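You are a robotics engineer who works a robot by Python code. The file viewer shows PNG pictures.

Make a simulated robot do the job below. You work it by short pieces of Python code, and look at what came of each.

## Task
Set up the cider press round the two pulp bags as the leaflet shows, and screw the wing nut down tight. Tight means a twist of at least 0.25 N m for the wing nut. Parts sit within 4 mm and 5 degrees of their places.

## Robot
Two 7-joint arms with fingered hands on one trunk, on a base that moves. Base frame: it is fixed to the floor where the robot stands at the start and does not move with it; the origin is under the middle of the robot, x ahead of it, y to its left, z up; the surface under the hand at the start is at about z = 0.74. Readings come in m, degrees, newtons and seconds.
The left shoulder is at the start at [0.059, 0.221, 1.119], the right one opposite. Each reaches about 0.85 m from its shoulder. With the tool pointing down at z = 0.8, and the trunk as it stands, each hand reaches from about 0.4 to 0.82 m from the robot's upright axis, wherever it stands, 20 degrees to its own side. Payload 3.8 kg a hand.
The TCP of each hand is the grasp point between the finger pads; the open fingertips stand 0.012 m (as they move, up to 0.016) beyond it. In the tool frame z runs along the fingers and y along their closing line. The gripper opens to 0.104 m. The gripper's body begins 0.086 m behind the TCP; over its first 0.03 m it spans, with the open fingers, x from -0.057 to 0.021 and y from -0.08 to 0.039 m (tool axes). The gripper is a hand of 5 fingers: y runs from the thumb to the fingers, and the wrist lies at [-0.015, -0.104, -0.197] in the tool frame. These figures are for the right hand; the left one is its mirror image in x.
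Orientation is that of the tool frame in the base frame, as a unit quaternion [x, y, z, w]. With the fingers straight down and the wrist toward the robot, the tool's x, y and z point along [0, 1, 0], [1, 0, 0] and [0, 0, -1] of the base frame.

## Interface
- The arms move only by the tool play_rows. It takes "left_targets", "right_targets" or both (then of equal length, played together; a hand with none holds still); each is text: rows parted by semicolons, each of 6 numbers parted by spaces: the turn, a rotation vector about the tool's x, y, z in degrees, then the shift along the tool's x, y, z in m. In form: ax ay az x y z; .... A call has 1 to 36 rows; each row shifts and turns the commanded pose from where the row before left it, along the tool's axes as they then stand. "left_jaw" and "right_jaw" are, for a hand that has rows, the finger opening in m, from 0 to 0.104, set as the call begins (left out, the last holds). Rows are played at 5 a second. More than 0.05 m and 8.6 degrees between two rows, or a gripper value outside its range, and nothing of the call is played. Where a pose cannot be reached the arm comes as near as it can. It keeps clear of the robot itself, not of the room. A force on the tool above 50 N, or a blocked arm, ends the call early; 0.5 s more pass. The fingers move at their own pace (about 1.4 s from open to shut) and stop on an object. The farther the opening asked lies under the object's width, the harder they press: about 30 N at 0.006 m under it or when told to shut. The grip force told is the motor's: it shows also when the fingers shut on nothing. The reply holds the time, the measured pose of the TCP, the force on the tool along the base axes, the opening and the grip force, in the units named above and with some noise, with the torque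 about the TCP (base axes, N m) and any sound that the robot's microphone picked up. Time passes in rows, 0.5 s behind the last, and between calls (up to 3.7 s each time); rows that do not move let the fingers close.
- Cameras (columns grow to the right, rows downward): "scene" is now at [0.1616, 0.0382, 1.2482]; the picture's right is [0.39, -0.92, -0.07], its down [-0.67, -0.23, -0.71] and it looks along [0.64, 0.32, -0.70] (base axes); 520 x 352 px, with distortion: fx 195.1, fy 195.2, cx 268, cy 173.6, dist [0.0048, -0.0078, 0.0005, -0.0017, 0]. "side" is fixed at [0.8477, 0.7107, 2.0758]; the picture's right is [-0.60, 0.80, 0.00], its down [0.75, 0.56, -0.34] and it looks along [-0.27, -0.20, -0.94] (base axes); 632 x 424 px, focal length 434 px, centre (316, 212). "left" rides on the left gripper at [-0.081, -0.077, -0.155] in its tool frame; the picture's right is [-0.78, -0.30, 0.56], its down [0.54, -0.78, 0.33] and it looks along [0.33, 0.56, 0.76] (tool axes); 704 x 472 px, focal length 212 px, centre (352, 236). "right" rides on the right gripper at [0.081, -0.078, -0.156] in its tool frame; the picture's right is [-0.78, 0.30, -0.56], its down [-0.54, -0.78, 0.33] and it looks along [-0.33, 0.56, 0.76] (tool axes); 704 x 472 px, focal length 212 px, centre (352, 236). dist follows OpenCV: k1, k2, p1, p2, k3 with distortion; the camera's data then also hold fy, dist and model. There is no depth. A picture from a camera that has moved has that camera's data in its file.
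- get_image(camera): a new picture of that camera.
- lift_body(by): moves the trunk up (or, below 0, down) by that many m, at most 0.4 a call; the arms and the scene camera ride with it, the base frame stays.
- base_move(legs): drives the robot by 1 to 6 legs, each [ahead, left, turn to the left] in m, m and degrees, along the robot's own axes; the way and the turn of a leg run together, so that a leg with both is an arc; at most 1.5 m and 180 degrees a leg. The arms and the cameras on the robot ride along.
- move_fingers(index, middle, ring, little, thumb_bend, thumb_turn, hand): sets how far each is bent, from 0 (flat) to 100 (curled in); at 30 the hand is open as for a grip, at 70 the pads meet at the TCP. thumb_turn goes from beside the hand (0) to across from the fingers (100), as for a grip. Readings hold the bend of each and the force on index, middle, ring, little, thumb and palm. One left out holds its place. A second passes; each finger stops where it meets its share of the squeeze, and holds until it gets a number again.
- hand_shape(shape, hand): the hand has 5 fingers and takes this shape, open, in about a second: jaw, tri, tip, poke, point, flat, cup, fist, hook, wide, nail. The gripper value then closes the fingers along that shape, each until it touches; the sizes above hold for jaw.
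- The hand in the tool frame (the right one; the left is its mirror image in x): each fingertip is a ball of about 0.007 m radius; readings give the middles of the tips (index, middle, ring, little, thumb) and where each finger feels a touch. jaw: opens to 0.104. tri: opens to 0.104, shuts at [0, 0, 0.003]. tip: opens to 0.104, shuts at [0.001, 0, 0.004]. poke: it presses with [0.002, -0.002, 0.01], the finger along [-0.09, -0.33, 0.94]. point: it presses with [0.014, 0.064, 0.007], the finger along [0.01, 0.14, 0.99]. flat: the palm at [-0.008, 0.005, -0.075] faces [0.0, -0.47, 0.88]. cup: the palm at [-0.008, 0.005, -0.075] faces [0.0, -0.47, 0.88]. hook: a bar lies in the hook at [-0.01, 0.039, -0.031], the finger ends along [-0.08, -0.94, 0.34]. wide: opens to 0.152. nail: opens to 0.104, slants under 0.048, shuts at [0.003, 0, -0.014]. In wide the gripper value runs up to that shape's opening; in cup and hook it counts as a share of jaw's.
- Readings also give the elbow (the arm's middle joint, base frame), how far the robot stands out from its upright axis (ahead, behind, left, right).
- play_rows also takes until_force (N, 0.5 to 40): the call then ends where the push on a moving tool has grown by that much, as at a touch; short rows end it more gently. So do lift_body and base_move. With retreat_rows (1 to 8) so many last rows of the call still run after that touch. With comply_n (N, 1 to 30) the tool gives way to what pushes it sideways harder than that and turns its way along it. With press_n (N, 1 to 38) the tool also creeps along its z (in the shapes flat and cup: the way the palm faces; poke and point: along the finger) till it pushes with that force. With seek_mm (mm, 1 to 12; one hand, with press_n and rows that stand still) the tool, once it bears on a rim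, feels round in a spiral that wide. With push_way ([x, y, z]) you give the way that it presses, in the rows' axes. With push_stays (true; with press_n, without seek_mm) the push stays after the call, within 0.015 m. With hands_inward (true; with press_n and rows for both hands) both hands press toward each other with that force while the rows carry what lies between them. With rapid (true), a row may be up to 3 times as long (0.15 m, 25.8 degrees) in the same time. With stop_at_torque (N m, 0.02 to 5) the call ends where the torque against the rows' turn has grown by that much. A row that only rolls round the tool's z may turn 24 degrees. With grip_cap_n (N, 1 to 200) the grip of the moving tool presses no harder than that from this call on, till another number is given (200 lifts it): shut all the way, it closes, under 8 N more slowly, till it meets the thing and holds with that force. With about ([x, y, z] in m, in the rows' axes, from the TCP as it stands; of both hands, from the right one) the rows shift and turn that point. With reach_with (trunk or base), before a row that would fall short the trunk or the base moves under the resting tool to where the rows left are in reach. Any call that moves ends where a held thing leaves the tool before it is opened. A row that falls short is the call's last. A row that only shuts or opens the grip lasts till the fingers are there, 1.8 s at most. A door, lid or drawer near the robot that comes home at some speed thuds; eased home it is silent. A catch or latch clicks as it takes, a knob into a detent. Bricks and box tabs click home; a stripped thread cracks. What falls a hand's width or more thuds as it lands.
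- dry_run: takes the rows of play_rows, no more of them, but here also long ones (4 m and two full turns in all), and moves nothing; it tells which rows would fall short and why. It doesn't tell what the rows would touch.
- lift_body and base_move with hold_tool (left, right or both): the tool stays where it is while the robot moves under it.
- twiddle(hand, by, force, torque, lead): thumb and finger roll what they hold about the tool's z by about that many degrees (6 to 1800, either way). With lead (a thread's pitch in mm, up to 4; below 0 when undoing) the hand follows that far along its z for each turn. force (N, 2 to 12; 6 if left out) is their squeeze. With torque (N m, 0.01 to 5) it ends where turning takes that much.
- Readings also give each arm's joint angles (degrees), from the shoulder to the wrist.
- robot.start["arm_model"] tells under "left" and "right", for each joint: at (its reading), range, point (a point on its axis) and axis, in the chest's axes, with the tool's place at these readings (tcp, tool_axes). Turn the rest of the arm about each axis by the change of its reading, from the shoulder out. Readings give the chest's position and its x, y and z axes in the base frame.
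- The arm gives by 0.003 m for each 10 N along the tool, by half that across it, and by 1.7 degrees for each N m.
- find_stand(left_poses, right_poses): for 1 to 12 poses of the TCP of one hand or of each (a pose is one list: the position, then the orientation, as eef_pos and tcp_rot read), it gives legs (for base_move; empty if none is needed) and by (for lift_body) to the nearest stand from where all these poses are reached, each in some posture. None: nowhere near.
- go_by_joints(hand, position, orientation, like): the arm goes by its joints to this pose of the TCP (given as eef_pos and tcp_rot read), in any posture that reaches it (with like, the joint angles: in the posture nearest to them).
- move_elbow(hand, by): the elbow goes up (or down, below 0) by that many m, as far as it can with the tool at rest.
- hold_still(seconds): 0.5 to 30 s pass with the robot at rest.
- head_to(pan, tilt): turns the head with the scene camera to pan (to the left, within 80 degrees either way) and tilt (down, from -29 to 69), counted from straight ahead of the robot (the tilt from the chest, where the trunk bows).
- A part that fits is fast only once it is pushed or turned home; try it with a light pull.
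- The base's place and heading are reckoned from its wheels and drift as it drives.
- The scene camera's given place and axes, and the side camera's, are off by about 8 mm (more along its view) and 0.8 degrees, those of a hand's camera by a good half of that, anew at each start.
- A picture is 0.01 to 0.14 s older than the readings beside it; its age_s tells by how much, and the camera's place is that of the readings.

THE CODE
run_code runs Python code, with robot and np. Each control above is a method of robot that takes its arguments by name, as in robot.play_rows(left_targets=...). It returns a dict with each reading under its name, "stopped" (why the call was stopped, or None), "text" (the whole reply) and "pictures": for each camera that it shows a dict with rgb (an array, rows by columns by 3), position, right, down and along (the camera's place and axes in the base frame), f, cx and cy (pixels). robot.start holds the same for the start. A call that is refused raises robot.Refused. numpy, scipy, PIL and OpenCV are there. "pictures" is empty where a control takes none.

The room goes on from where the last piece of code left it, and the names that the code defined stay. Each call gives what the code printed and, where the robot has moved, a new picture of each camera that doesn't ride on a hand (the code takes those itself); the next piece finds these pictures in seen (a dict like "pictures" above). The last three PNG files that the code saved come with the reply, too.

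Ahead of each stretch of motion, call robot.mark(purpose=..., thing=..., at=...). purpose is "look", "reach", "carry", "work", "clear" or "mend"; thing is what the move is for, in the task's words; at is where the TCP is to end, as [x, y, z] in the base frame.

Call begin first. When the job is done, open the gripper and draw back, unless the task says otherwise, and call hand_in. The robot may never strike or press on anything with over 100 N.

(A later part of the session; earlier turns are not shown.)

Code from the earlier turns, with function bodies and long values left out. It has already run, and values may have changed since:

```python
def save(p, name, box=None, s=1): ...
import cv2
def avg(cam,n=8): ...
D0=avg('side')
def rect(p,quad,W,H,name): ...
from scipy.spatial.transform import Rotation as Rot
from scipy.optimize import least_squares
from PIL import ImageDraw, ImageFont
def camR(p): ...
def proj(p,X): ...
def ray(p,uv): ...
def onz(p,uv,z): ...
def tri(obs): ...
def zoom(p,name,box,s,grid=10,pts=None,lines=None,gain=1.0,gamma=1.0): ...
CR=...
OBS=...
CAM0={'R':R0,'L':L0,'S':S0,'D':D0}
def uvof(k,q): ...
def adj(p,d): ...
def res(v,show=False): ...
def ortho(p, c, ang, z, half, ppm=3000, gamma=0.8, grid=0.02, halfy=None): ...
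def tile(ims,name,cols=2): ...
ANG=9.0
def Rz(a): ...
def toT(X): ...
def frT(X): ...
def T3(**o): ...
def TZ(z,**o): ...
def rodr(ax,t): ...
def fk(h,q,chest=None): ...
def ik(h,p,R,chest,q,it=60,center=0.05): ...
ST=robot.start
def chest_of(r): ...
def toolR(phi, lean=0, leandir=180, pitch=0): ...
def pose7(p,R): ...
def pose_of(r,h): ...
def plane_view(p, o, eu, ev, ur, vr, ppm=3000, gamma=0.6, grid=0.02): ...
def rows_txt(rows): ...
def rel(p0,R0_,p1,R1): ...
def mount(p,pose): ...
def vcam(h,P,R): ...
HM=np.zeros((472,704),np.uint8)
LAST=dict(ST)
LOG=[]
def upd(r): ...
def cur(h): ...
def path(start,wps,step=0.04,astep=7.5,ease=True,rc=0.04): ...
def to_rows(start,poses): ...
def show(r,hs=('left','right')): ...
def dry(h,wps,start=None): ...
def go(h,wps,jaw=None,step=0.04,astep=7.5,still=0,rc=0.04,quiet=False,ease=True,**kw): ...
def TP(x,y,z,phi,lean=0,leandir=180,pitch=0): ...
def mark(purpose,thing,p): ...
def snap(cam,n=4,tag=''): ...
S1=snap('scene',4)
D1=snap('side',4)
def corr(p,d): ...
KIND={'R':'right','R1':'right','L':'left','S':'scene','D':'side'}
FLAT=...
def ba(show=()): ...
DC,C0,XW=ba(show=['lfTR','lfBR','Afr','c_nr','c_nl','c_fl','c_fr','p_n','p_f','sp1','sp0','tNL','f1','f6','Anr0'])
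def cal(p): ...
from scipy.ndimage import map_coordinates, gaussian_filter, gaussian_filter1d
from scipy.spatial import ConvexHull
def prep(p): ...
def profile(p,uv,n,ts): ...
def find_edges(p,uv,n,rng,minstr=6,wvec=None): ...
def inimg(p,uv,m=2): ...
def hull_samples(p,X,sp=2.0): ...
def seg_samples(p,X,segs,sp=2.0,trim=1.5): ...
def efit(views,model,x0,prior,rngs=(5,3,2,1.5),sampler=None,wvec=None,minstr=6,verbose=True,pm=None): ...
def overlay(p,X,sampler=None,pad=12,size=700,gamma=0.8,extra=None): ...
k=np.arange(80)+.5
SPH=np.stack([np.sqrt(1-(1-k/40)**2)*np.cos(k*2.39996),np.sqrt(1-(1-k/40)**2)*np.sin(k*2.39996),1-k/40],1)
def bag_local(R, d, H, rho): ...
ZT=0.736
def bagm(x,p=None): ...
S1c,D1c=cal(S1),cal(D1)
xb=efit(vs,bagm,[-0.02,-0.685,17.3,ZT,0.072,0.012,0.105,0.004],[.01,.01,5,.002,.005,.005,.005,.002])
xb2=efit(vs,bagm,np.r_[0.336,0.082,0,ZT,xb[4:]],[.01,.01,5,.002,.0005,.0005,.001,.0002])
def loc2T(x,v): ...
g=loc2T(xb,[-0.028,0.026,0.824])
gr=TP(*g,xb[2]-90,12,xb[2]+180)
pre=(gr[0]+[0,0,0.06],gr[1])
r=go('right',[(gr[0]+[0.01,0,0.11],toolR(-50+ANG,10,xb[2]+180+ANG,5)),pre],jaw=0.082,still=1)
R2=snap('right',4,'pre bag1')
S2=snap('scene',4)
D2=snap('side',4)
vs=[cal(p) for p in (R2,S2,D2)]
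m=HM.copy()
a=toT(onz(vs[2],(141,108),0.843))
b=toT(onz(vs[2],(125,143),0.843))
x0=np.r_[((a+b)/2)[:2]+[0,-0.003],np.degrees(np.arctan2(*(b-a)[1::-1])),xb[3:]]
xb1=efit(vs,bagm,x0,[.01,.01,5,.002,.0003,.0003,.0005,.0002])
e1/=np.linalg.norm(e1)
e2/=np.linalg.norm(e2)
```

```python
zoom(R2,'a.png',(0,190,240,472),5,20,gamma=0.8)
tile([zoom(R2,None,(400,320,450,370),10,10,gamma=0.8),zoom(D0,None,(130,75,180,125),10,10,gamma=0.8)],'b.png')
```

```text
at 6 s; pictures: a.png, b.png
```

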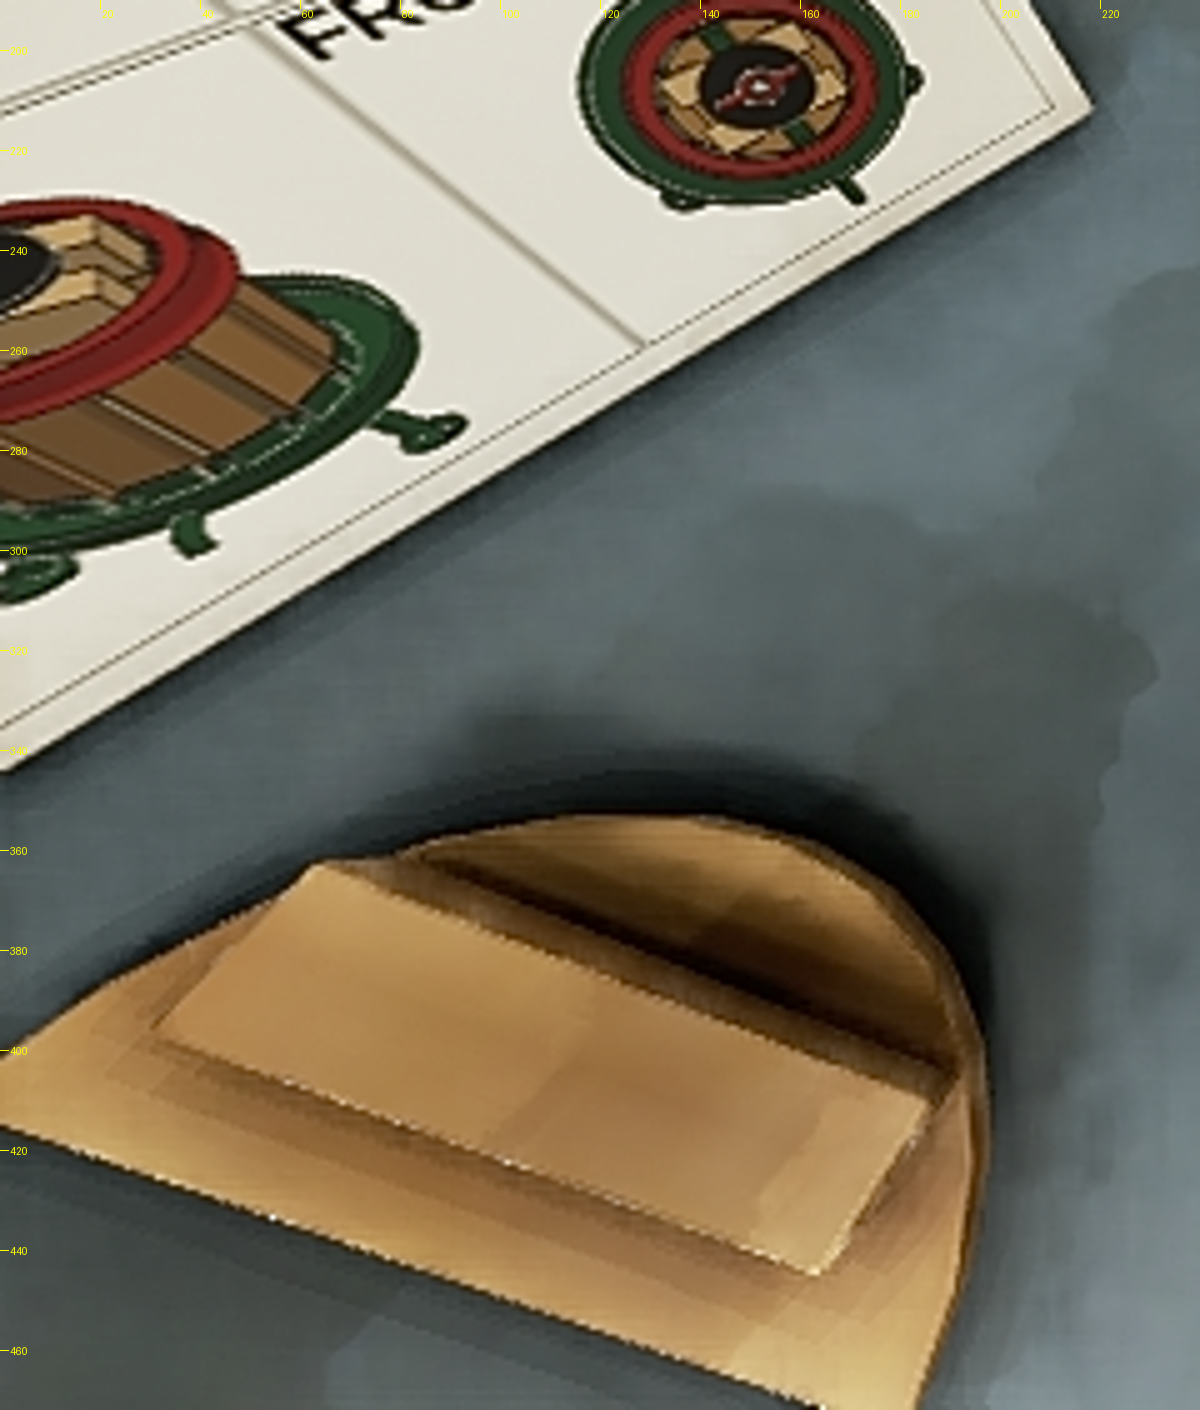

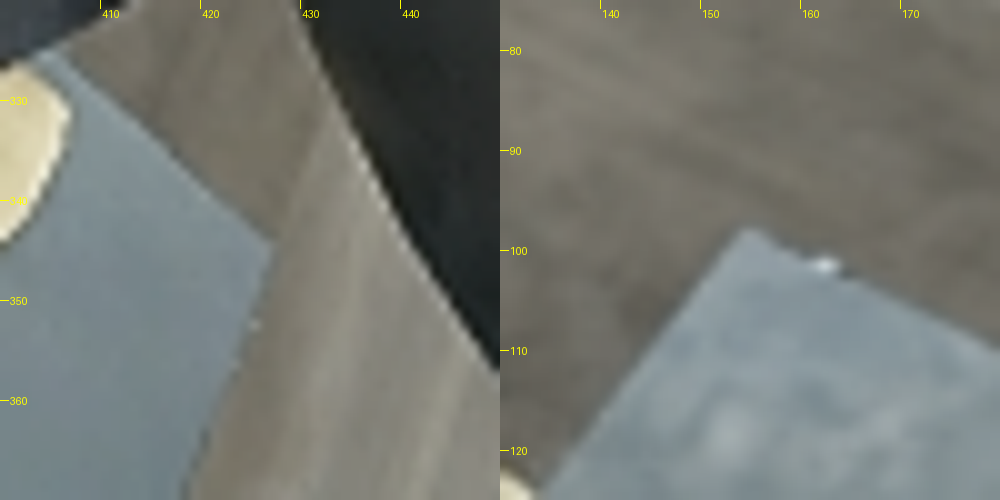

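```python
CAM0['R2']=R2; KIND['R2']='right'; CR['R2a']=('R2',0,190,5); CR['R2']=('R2',0,0,1); CR['D']=('D',0,0,1)
OBS['lfBR']['R2a']=(1096,112); OBS['c_fr']['R2a']=(313,862); OBS['c_fl']['R2a']=(153,1028); OBS['c_nl']['R2a']=(820,1274); OBS['c_nr']['R2a']=(930,1104)
OBS['tNR']=dict(R2=(427.5,344.2),D=(154.6,97.3),Sb=(1299,1188)); FLAT[1].append('tNR')
DC,C0,XW=ba(show=['lfTR','lfBR','Afr','c_nr','c_nl','c_fl','c_fr','p_n','p_f','sp1','sp0','tNL','tNR','f1','f6','Anr0'])
vs=[cal(p) for p in (R2,S2,D2)]; vs[0]['mask']=m
xb1=efit(vs,bagm,xb1,[.01,.01,5,.003,.001,.001,.002,.0005])
```

```text
lfTR [ 0.2905 -0.6742  1.0005] [ 0.2 -0.   0.1  0.1  0.2  0.2  0.1 -0.1]
lfBR [ 0.1383 -0.6778  0.7407] [ 0.5  0.1 -0.1 -0.1 -0.7 -0.  -0.6  0.1 -0.1 -0.2]
Afr [ 0.0287 -0.3918  0.7807] [ 0.1 -0.  -0.2 -0.4 -0.4  0.1  0.1 -0.1  0.   0.1]
Anr0 [-0.0025 -0.3926  0.7347] [-0.5 -0.1 -0.  -0.5 -0.   0.4]
tNL [-0.2463  0.7479  0.7347] [ 0.8  0.  -0.5 -0.9 -0.   0.1]
f1 [-0.1353  0.2216  0.9167] [ 0.2  0.   0.1 -0.1  0.2  0.1]
f6 [-0.1361  0.5198  0.9167] [ 0.2  0.1  0.1 -0. ]
sp1 [-0.0056  0.0013  1.0525] [ 0.1 -0.   0.2  0.2 -0.3 -0.3  0.2 -0.1]
sp0 [-0.0063  0.0015  0.8197] [ 0.3  0.1 -0.6  0.1]
c_nr [-0.025  -0.5191  0.775 ] [ 0.1  0.2 -0.5  0.2 -0.  -0.  -0.2  0.2 -0.1 -0.4  0.2 -0.1]
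c_nl [-0.0307 -0.4966  0.7745] [ 0.2 -0.4 -0.5 -0.4 -0.1  0.6  0.3 -0.5 -0.   0.2 -0.1  0. ]
c_fl [ 0.0688 -0.4706  0.7747] [-0.   0.4 -0.   0.2  0.  -0.3  0.6 -0.5  0.9  0.4 -0.1  0.2]
c_fr [ 0.0756 -0.4924  0.7748] [-0.2  0.1 -0.1 -0.  -0.6 -0.3 -0.2  0.1 -0.1 -0.3  0.1 -0. ]
p_n [-0.0598 -0.4826  0.7536] [-0.8  0.1  0.6 -0.2  0.2  0.   0.   0.2  0.   0.1]
p_f [ 0.0868 -0.443   0.7534] [-0.1  0.2  0.1 -0.   0.5 -0.8  0.7  0.   0.1 -0.1]
tNR [-0.2422 -0.7489  0.7348] [-0.1  0.1  0.   0.3  0.2 -0. ]
right [-0.      0.0007  0.0003] [ 0.1955  0.1642 -0.1003] sd [0.0017 0.0012 0.0014] [0.1112 0.1013 0.1422]
left [-0.0021  0.0046 -0.0091] [-0.2591 -0.0624  0.2591] sd [0.0017 0.0019 0.002 ] [0.1447 0.1367 0.1078]
scene [ 0.001  -0.0041 -0.0034] [-0.5186 -0.6528  0.1169] sd [0.0018 0.0027 0.0017] [0.1935 0.1315 0.1039]
side [ 0.0045 -0.0002  0.0089] [-0.0123 -0.5594 -0.1437] sd [0.0038 0.0037 0.0036] [0.154  0.1626 0.1338]
fit [-0.0794 -0.6757 14.9841  0.7407  0.0709  0.0124  0.1018  0.0059] 
 sd [0.0001 0.0003 0.2278 0.0005 0.0003 0.0004 0.0007 0.0004] 
 res [(132, 0.16), (87, 0.31), (64, 0.16)]
at 6 s; pictures: none, as the robot has not moved
```

```python
g=loc2T(xb1,[-0.028,0.0265,0.823]); print(g)
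gr=TP(*g,xb1[2]-90,12,xb1[2]+180)
mark('reach','right pulp bag',gr[0])
r=go('right',[(gr[0]+[0,0,0.05],gr[1]),gr],step=0.025,rc=0.012)
def grip(h,jaw,n=1,quiet=False,**kw):
    r=upd(robot.play_rows(**{h+'_targets':'; '.join(['0 0 0 0 0 0']*n),h+'_jaw':jaw},**kw))
    if not quiet: show(r,(h,)); print('   tips',r[h+'_fingertips'])
    return r
if not r['stopped'] and np.linalg.norm(r['right_contact_force'])<3: r=grip('right',0.03,2)
R3=snap('right',4,'bag1 gripped'); save(R3,'a.png',None,2)
```

```text
[-0.1133 -0.6573  0.823 ]
right T [-0.1105 -0.6588  0.8238] phi -74.6 z [ 0.198  0.051 -0.979] F [ 0.5 -1.   0.6] M [ 0.01 -0.    0.01] w 0.0825 g 0.0
   q [90.6, 40.1, -95.9, 96.6, -135.1, 92.5, -49.9] ff [0.1, 0.0, 0.0, 0.2, 0.0, 0.0] bend [38.0, 38.0, 39.0, 39.0, 38.0, 99.0] elbow [-0.426 -0.797  1.076]
t 8.0 | right joints allow a turn about the tool's z of: [280.0, -90.0]
right T [-0.1109 -0.6583  0.8242] phi -74.8 z [ 0.2    0.051 -0.978] F [-1.1  1.4  0.5] M [-0.02  0.07  0.1 ] w 0.0427 g 29.9
   q [90.6, 40.0, -95.9, 96.6, -135.0, 92.7, -49.7] ff [14.6, 8.8, 4.3, 1.2, 30.7, 0.1] bend [55.0, 55.0, 56.0, 57.0, 52.0, 100.0] elbow [-0.427 -0.794  1.077]
t 9.7 | right joints allow a turn about the tool's z of: [280.0, -90.0]
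   tips [[0.0066, 0.027, 0.003], [-0.0111, 0.0273, 0.0044], [-0.0275, 0.0261, 0.0004], [-0.0421, 0.0261, -0.0121], [0.0, -0.0394, 0.0033]]
at 10 s; pictures: scene, side, a.png
```

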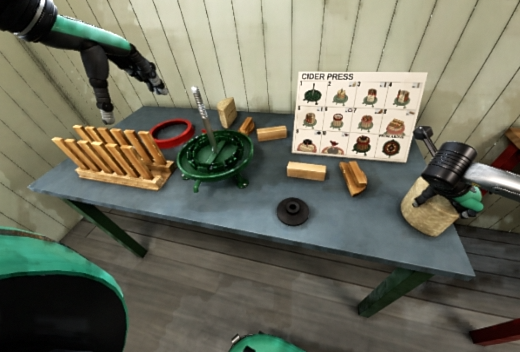

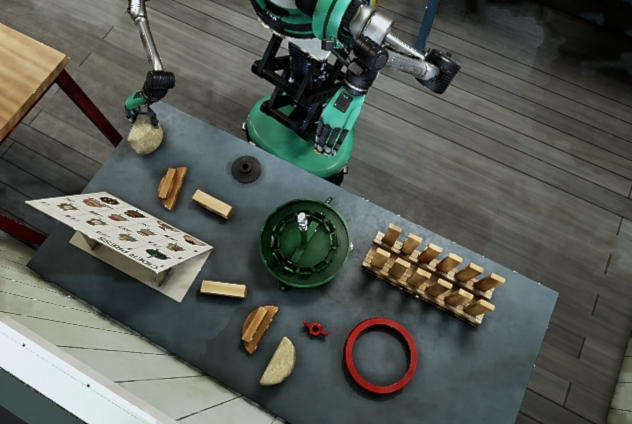

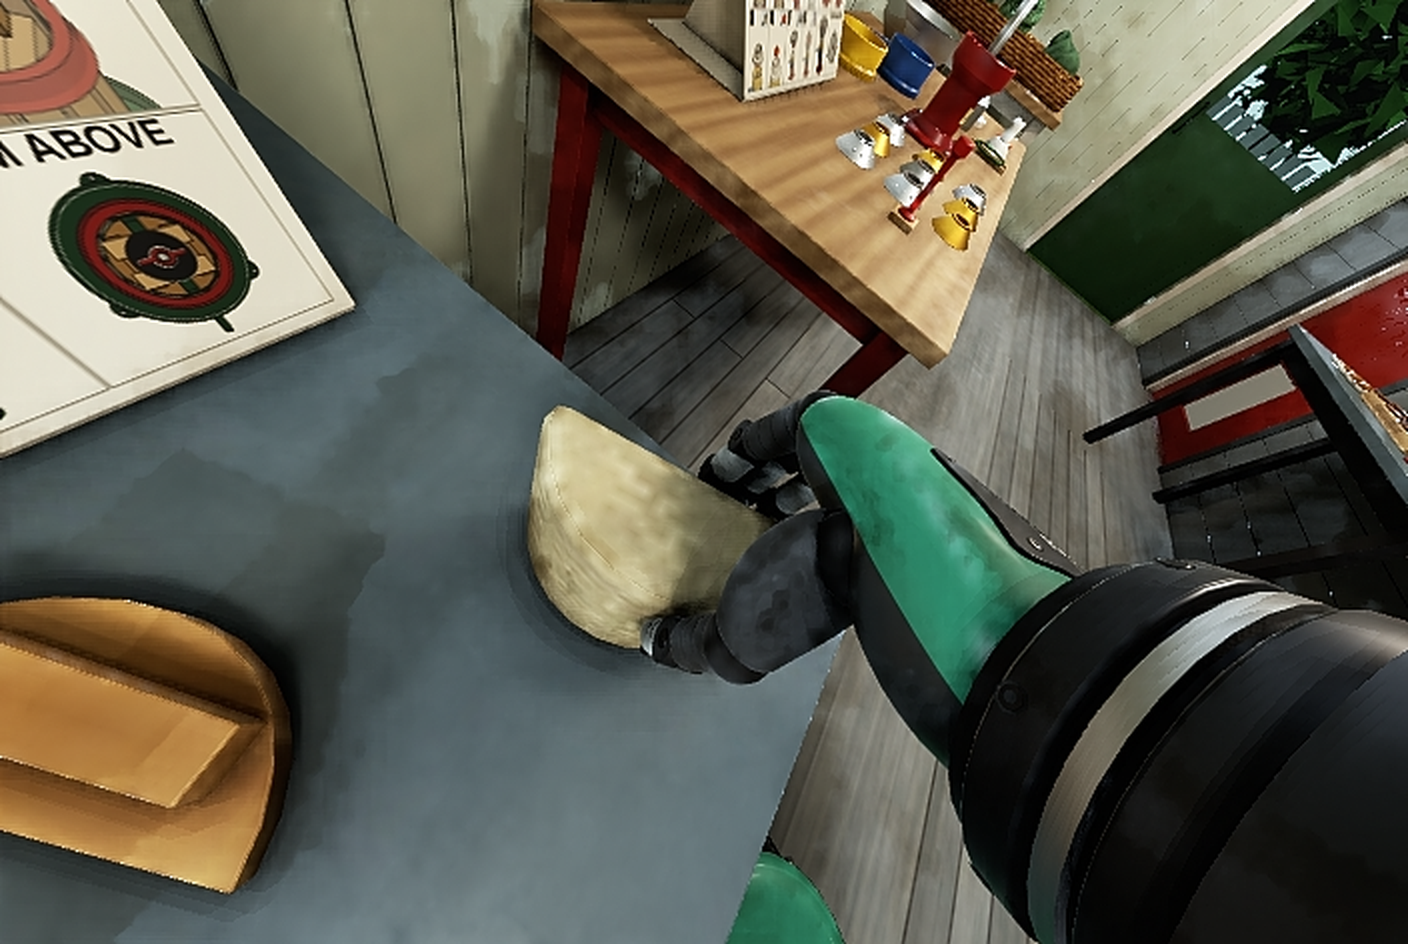

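```python
mark('carry','right pulp bag',frT([0.03,-0.04,0.89]))
p,R=cur('right')
r=go('right',[(p+[0,0,0.035],R)],step=0.015,still=3)
print(r['right_fingertips'])
R4=snap('right',4,'bag1 lifted'); S4=snap('scene',4); D4=snap('side',4)
BAGL=bag_local(*xb1[4:8])
def pose_model(L,P0,R0m,c=np.zeros(3)):
    # 6-dof offset about local point c
    def f(x,p=None):
        Rm=Rot.from_rotvec(np.radians(x[3:6])).as_matrix()
        return ((L-c)@R0m.T)@Rm.T+P0+R0m@c+x[:3]
    def pose(x):
        Rm=Rot.from_rotvec(np.radians(x[3:6])).as_matrix()@R0m
        return P0+R0m@c+x[:3]-Rm@c,Rm
    return f,pose
def hand_mask(r,h):
    m=np.zeros((472,704),np.uint8)
    cv2.fillPoly(m,[np.int32([(398,195),(440,195),(500,240),(540,280),(704,305),(704,472),(490,472),(470,390),(422,310),(385,345),(355,320),(358,285),(395,253)])],1)
    c=vcam('right',np.zeros(3),np.eye(3)); t=np.array(r[h+'_fingertips'])*([1,1,1] if h=='right' else [-1,1,1])
    for k in range(5):
        a=proj(c,t[k]); b=np.array([405,215]) if k==0 else (np.array([420,240]) if k<4 else np.array([385,310]))
        cv2.line(m,tuple(a.astype(int)),tuple(b),1,24 if k<4 else 34)
        if k<4: cv2.line(m,tuple(a.astype(int)),tuple((0.5*(a+b)+[-8,-10]).astype(int)),1,22); cv2.line(m,tuple((0.5*(a+b)+[-8,-10]).astype(int)),tuple(b),1,24)
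    return m if h=='right' else m[:,::-1].copy()
R4['mask']=hand_mask(r,'right')
vs=[cal(p) for p in (R4,S4,D4)]
f,fp=pose_model(BAGL,frT([xb1[0],xb1[1]+0.004,xb1[3]+0.035]),Rz(xb1[2]+ANG),np.array([-0.028,0.026,0.08]))
x=efit(vs,f,np.zeros(6),[.004]*3+[4]*3,rngs=(6,4,2,1.5))
tile([overlay(p,f(x),pad=20) for p in vs],'a.png')
```

```text
right T [-0.1121 -0.6583  0.8597] phi -75.0 z [ 0.197  0.048 -0.979] F [-0.   0.6 -6.9] M [-0.03  0.1  -0.02] w 0.041 g 30.4
   q [93.6, 41.1, -93.8, 98.7, -132.3, 96.2, -51.6] ff [15.0, 9.3, 4.4, 1.1, 29.2, 0.0] bend [54.0, 55.0, 56.0, 57.0, 54.0, 99.0] elbow [-0.425 -0.8    1.091]
t 11.2 | right joints allow a turn about the tool's z of: [250.0, -90.0]
[[0.005, 0.0269, 0.0043], [-0.0111, 0.0273, 0.0044], [-0.0275, 0.0261, 0.0004], [-0.0432, 0.0254, -0.0121], [0.001, -0.0392, 0.0028]]
fit [-0.0082 -0.0085  0.0001  0.8936  3.4583 -2.6735] 
 sd [0.0004 0.0004 0.0005 0.211  0.3392 0.2633] 
 res [(112, 0.26), (94, 0.36), (62, 0.44)]
at 11 s; pictures: scene, side, a.png
```

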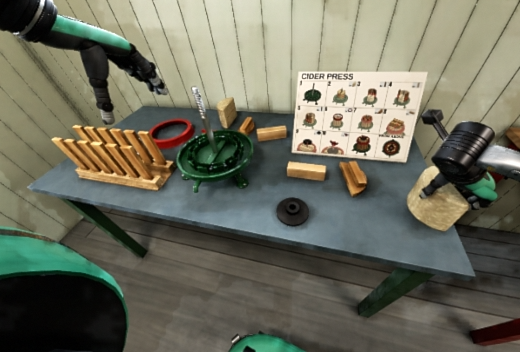

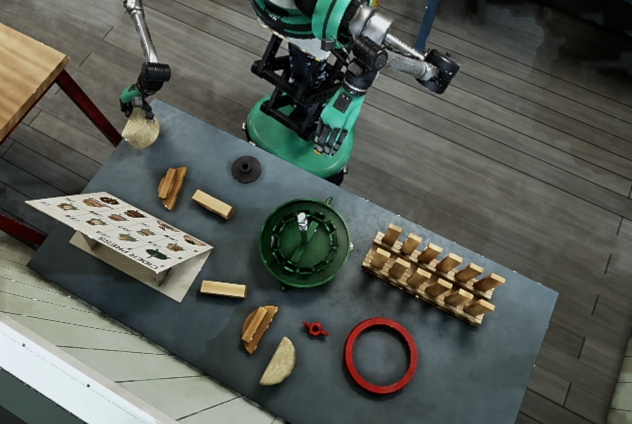

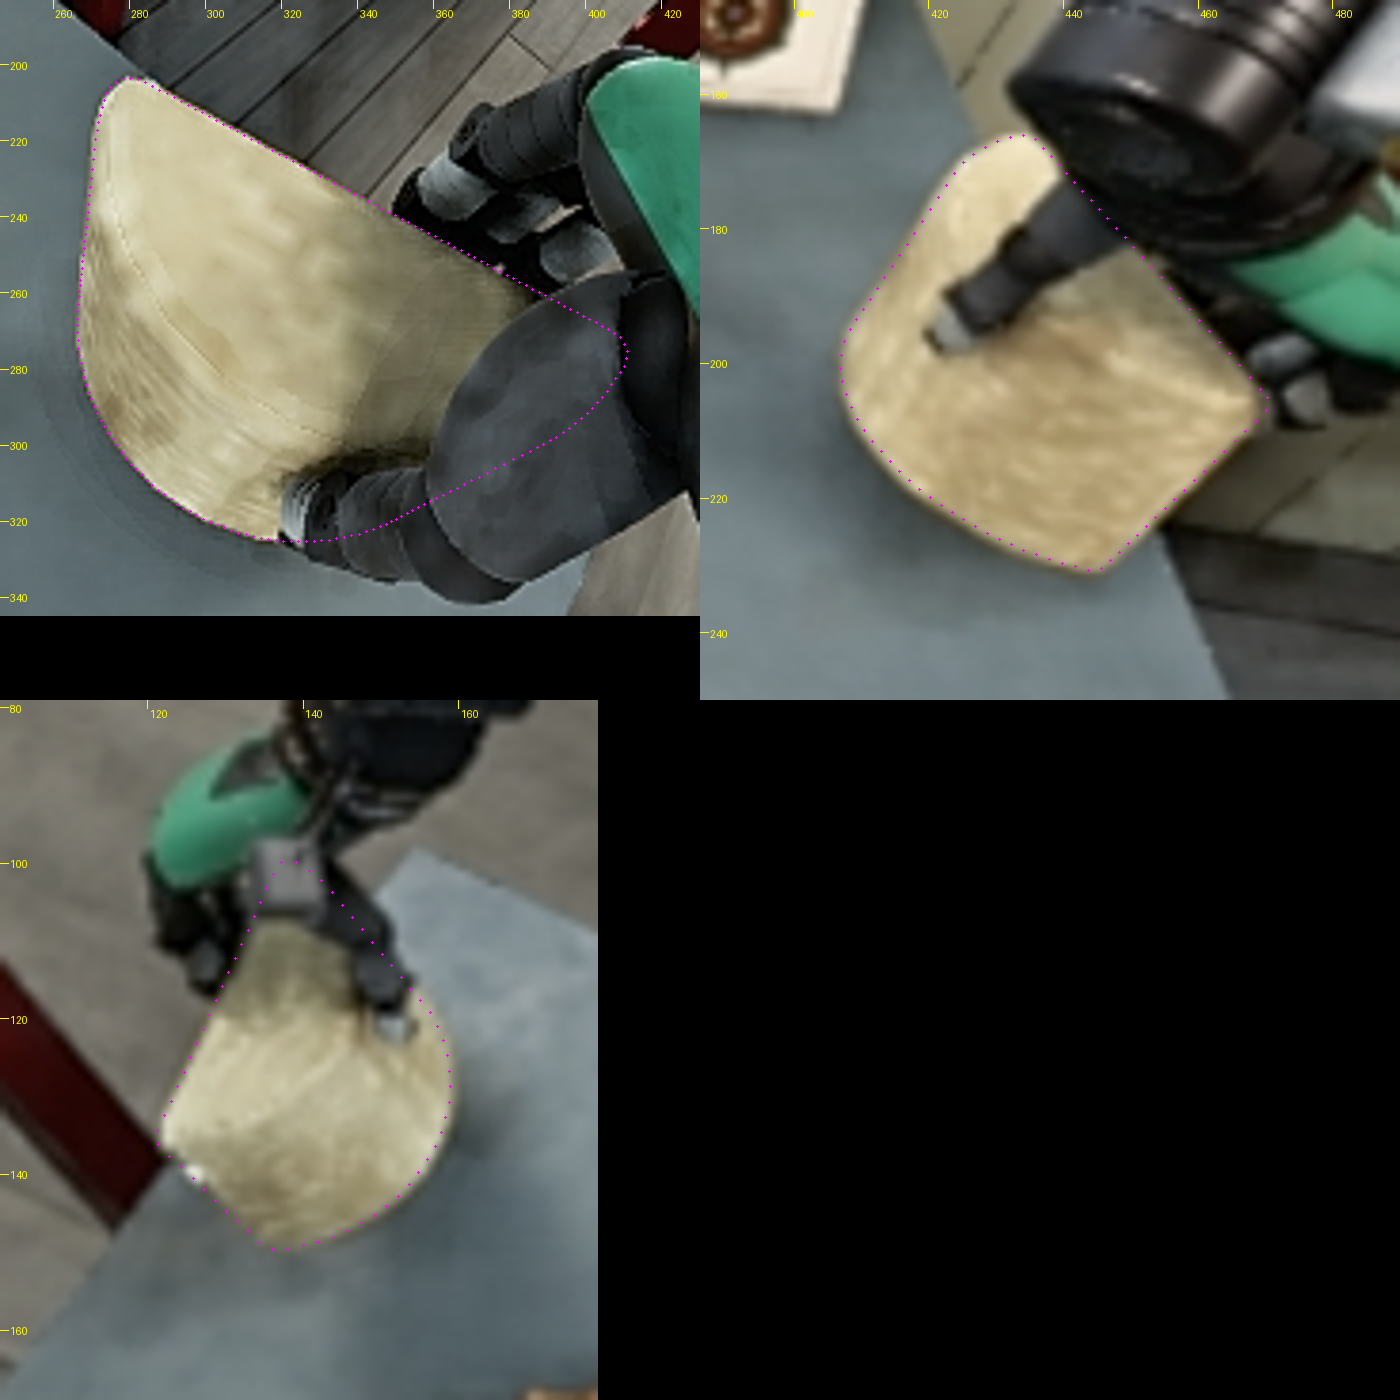

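```python
def tips_w(r,h):
    p,R=pose_of(r,h); return p+np.array(r[h+'_fingertips'])@R.T
def ballview(p,Q,rad=0.007,pad=25,size=700,gamma=0.7):
    uv=proj(p,Q); H,W=p['rgb'].shape[:2]
    box=[int(max(0,uv[:,0].min()-pad)),int(max(0,uv[:,1].min()-pad)),int(min(W,uv[:,0].max()+pad)),int(min(H,uv[:,1].max()+pad))]
    s=size/max(box[2]-box[0],box[3]-box[1]); im=zoom(p,None,box,s,10,gamma=gamma); d=ImageDraw.Draw(im)
    for q,X in zip((uv-box[:2])*s,Q):
        rr=rad*p['f']/((X-p['position'])@p['along'])*s; d.ellipse([q[0]-rr,q[1]-rr,q[0]+rr,q[1]+rr],outline=(255,0,255))
    return im
tile([ballview(p,tips_w(LAST,'right'),pad=15) for p in vs]+[ballview(cal(D2),tips_w(D2['state'],'right'),pad=15)],'a.png')
tile([ballview(cal(R2),tips_w(R2['state'],'right'),pad=15),ballview(cal(S2),tips_w(R2['state'],'right'),pad=15),ballview(C0['L'],tips_w(ST,'left'),pad=15),ballview(C0['S'],tips_w(ST,'left'),pad=15)],'b.png')
Pb,Rb=fp(x); print('tips in bag frame',(tips_w(LAST,'right')-Pb)@Rb)
print(LAST['chest position'],LAST['chest axes'],LAST['robot x, y, heading'], S4['position'],S2['position'])
```

```text
tips in bag frame [[-0.0103 -0.0003  0.0827]
 [-0.0258 -0.0016  0.0786]
 [-0.0428 -0.0012  0.0784]
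 [-0.0611 -0.0009  0.0865]
 [-0.0176  0.0655  0.0803]]
[0.0203, -0.0006, 1.1276] [[0.9853, 0.0, -0.1709], [0.0, 1.0, 0.0002], [0.1709, -0.0002, 0.9853]] [0.0002, -0.005, 0.2] [0.1616 0.0378 1.25  ] [0.1608 0.0381 1.2501]
at 11 s; pictures: a.png, b.png
```

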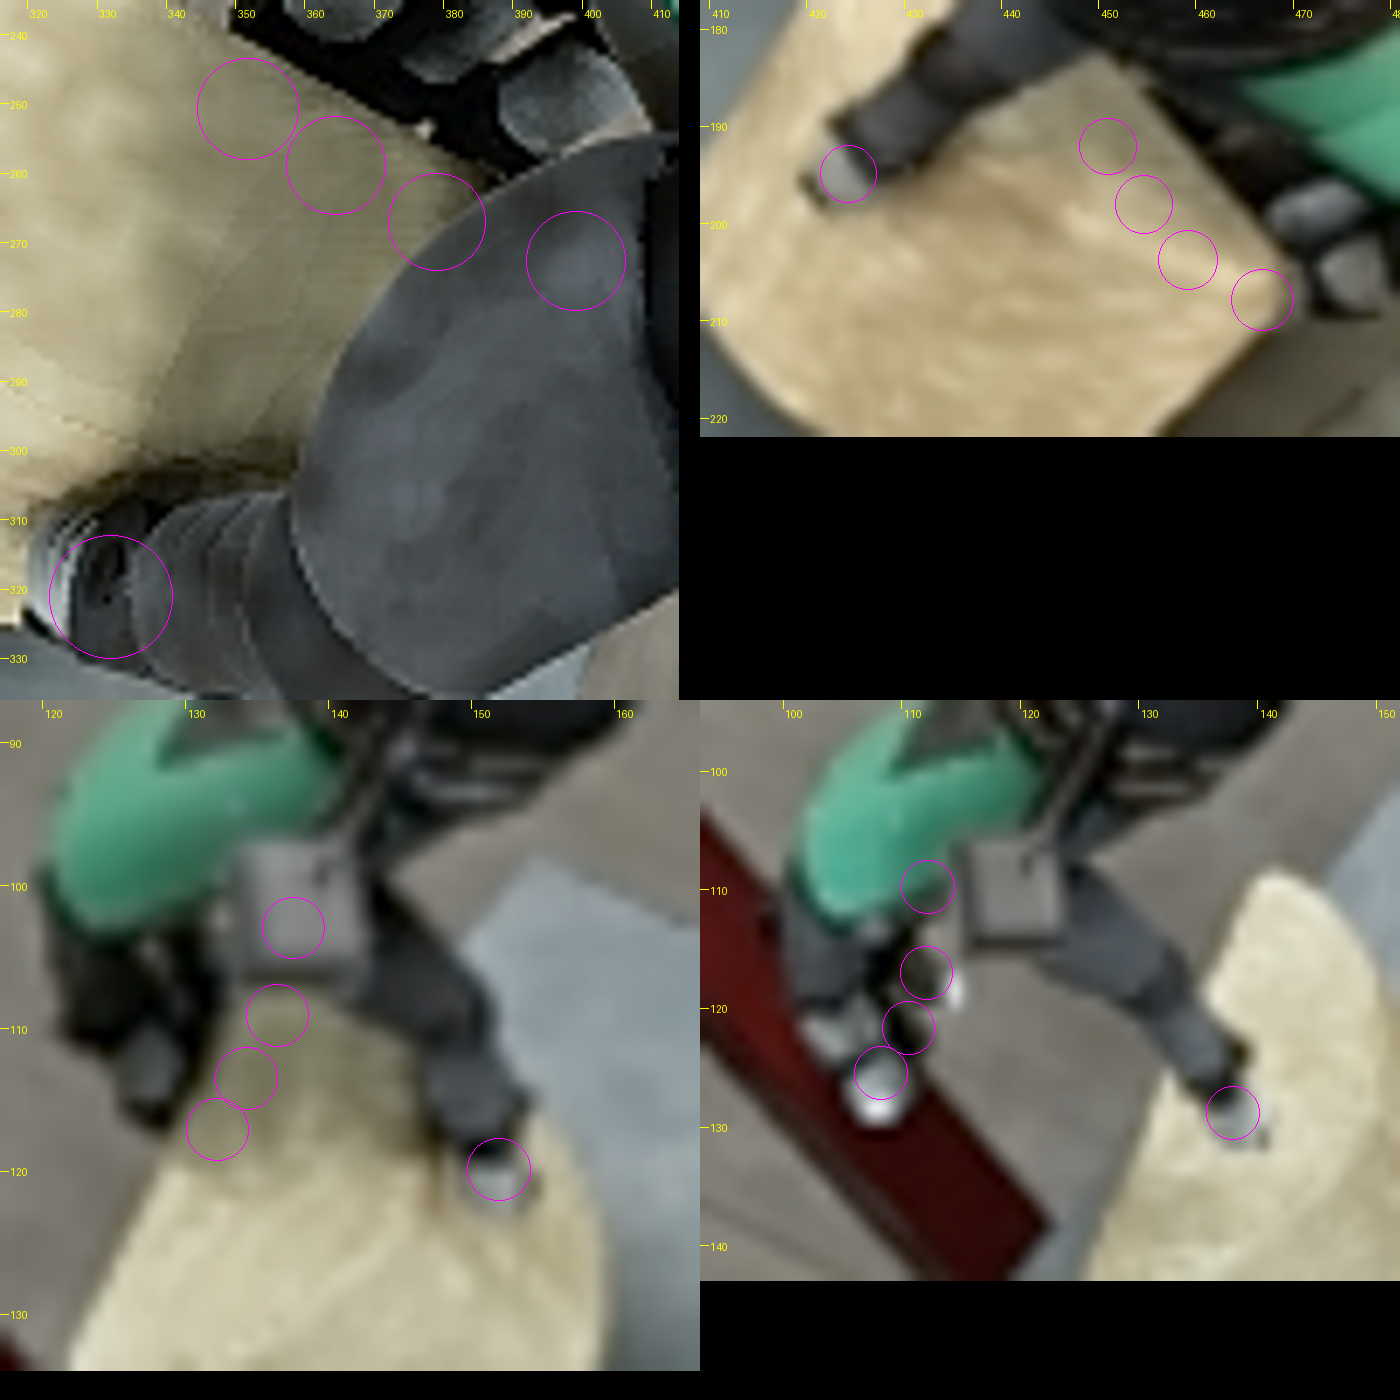

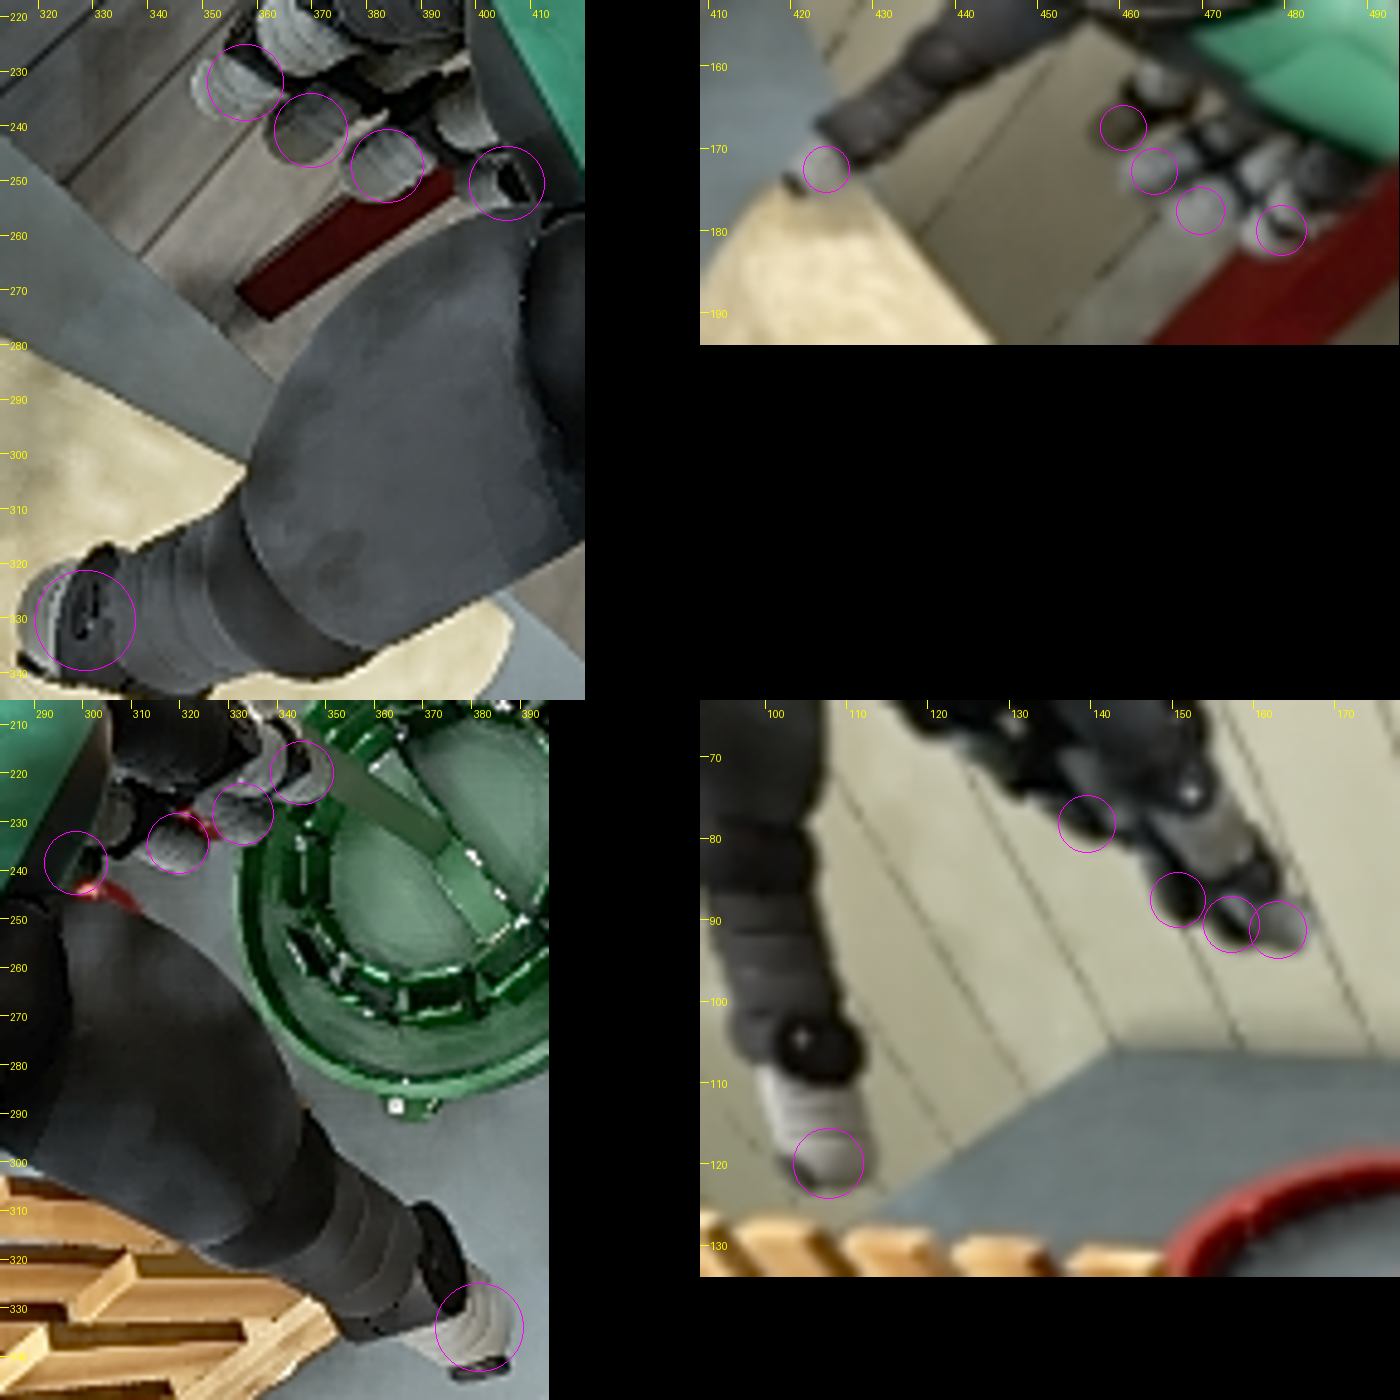

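```python
R3['mask']=hand_mask(R3['state'],'right')
v=cal(R3)
x3=efit([v],bagm,xb1,[.01,.01,5,.0001,.0001,.0001,.0001,.0001],rngs=(8,5,3,2,1.5))
print((tips_w(R3['state'],'right')-frT([x3[0],x3[1],x3[3]]))@Rz(x3[2]+ANG))
print('at R2 pose', (tips_w(R3['state'],'right')-frT([xb1[0],xb1[1],xb1[3]]))@Rz(xb1[2]+ANG))
tile([overlay(v,bagm(x3),pad=20),zoom(R3,None,(245,182,430,346),3.8),zoom(R4,None,(245,182,430,346),3.8)],'a.png')
for vv in ([vs[0]],vs[:2],vs[1:]):
    xx=efit(vv,f,x,[.004]*3+[4]*3,rngs=(3,2,1.5),pm=np.zeros(6)); Pb,Rb=fp(xx); print((tips_w(LAST,'right')-Pb)@Rb)
```

```text
fit [-0.0885 -0.6762 11.4639  0.7407  0.071   0.0123  0.1019  0.0059] 
 sd [0.0002 0.0002 0.3502 0.0001 0.0001 0.0001 0.0001 0.0001] 
 res [(112, 0.29)]
[[-0.0096 -0.0045  0.082 ]
 [-0.0266 -0.0059  0.077 ]
 [-0.0435 -0.0059  0.0775]
 [-0.0603 -0.0069  0.0867]
 [-0.0204  0.0613  0.0801]]
at R2 pose [[-0.0188 -0.0021  0.0821]
 [-0.0358 -0.0025  0.077 ]
 [-0.0527 -0.0013  0.0776]
 [-0.0695 -0.0014  0.0868]
 [-0.0255  0.0643  0.0802]]
fit [-0.0083 -0.0066  0.0013  0.0711  3.0062 -3.721 ] 
 sd [0.0014 0.001  0.0022 0.6356 0.9278 0.5632] 
 res [(112, 0.13)]
[[-0.0103 -0.0018  0.0811]
 [-0.0258 -0.0033  0.077 ]
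 [-0.0428 -0.0032  0.0768]
 [-0.0611 -0.0035  0.085 ]
 [-0.0188  0.0639  0.0797]]
fit [-0.0079 -0.0084 -0.0001  0.8928  3.5477 -2.8972] 
 sd [0.0005 0.0005 0.0006 0.2541 0.4067 0.296 ] 
 res [(112, 0.23), (94, 0.4)]
[[-0.0106 -0.0001  0.083 ]
 [-0.0261 -0.0015  0.0789]
 [-0.043  -0.0011  0.0786]
 [-0.0614 -0.001   0.0867]
 [-0.0181  0.0656  0.0805]]
fit [-0.0095 -0.0079  0.0007  0.8341  4.1422 -2.1913] 
 sd [0.0005 0.0005 0.0006 0.4265 0.5229 0.4396] 
 res [(94, 0.21), (62, 0.19)]
[[-0.0096 -0.0014  0.0825]
 [-0.0251 -0.0026  0.0782]
 [-0.042  -0.0021  0.0778]
 [-0.0604 -0.0017  0.0857]
 [-0.0163  0.0644  0.0797]]
at 11 s; pictures: a.png
```

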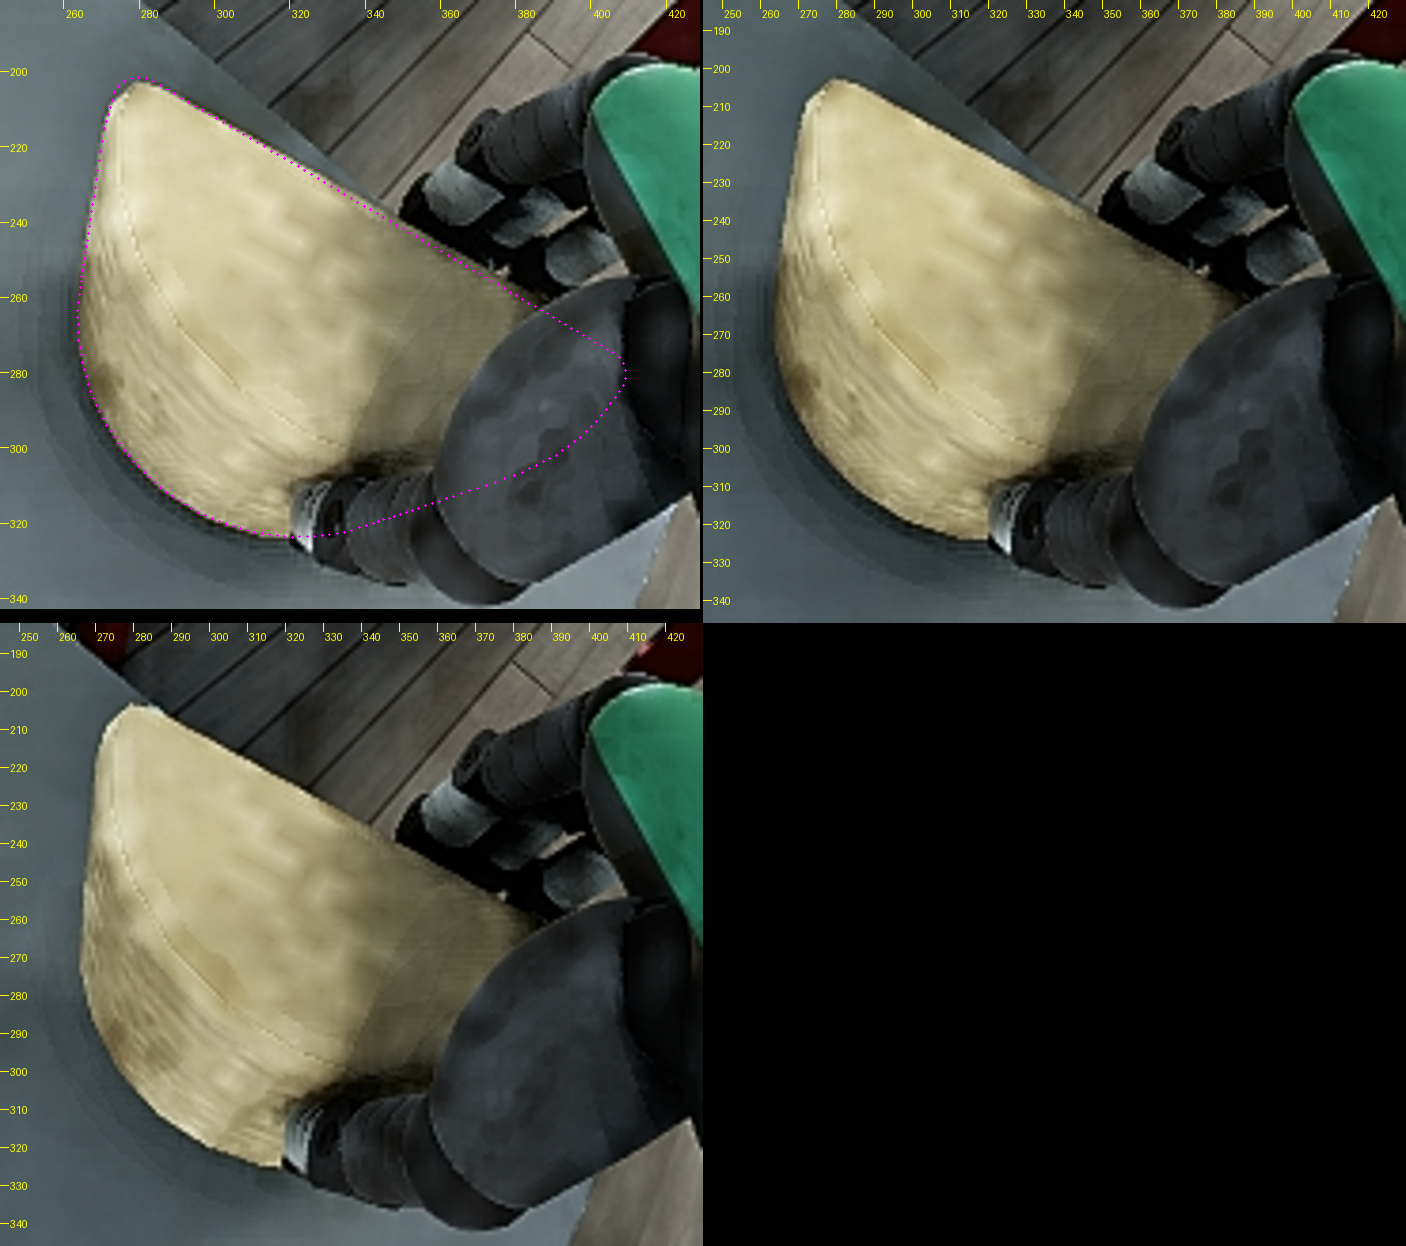

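```python
def circ(r,z,n=72):
    t=np.linspace(0,2*np.pi,n,endpoint=False); return np.c_[r*np.cos(t),r*np.sin(t),np.full(n,z)]
def spin(x,p=None): return frT(np.vstack([circ(x[2],0.835),circ(x[2],0.95)])+[x[0],x[1],0])
def spin_s(p,X):
    i,j,t=hull_samples(p,X); k=(i<72)!=(j<72); return i[k],j[k],t[k]
C0['R']['mask']=HM; C0['L']['mask']=hand_mask(ST,'left')
vs0=[C0['R'],C0['L'],cal(S1),cal(D1)]
xs=efit(vs0[:3],spin,[-0.006,0.0014,0.009],[.003,.003,.003],sampler=spin_s,rngs=(2.5,2,1.5))
tile([overlay(p,spin(xs),spin_s,gamma=0.6) for p in vs0],'a.png')
pc=frT([xs[0],xs[1],0])
tile([ortho(C0[c],pc,ANG,z,0.12,3000,0.6,0.01) for z in (0.826,0.808) for c in 'RL'],'b.png')
```

```text
fit [-0.0042  0.0024  0.01  ] 
 sd [0.0007 0.0005 0.0001] 
 res [(52, 0.15), (23, 0.1), (29, 0.3)]
at 11 s; pictures: a.png, b.png
```

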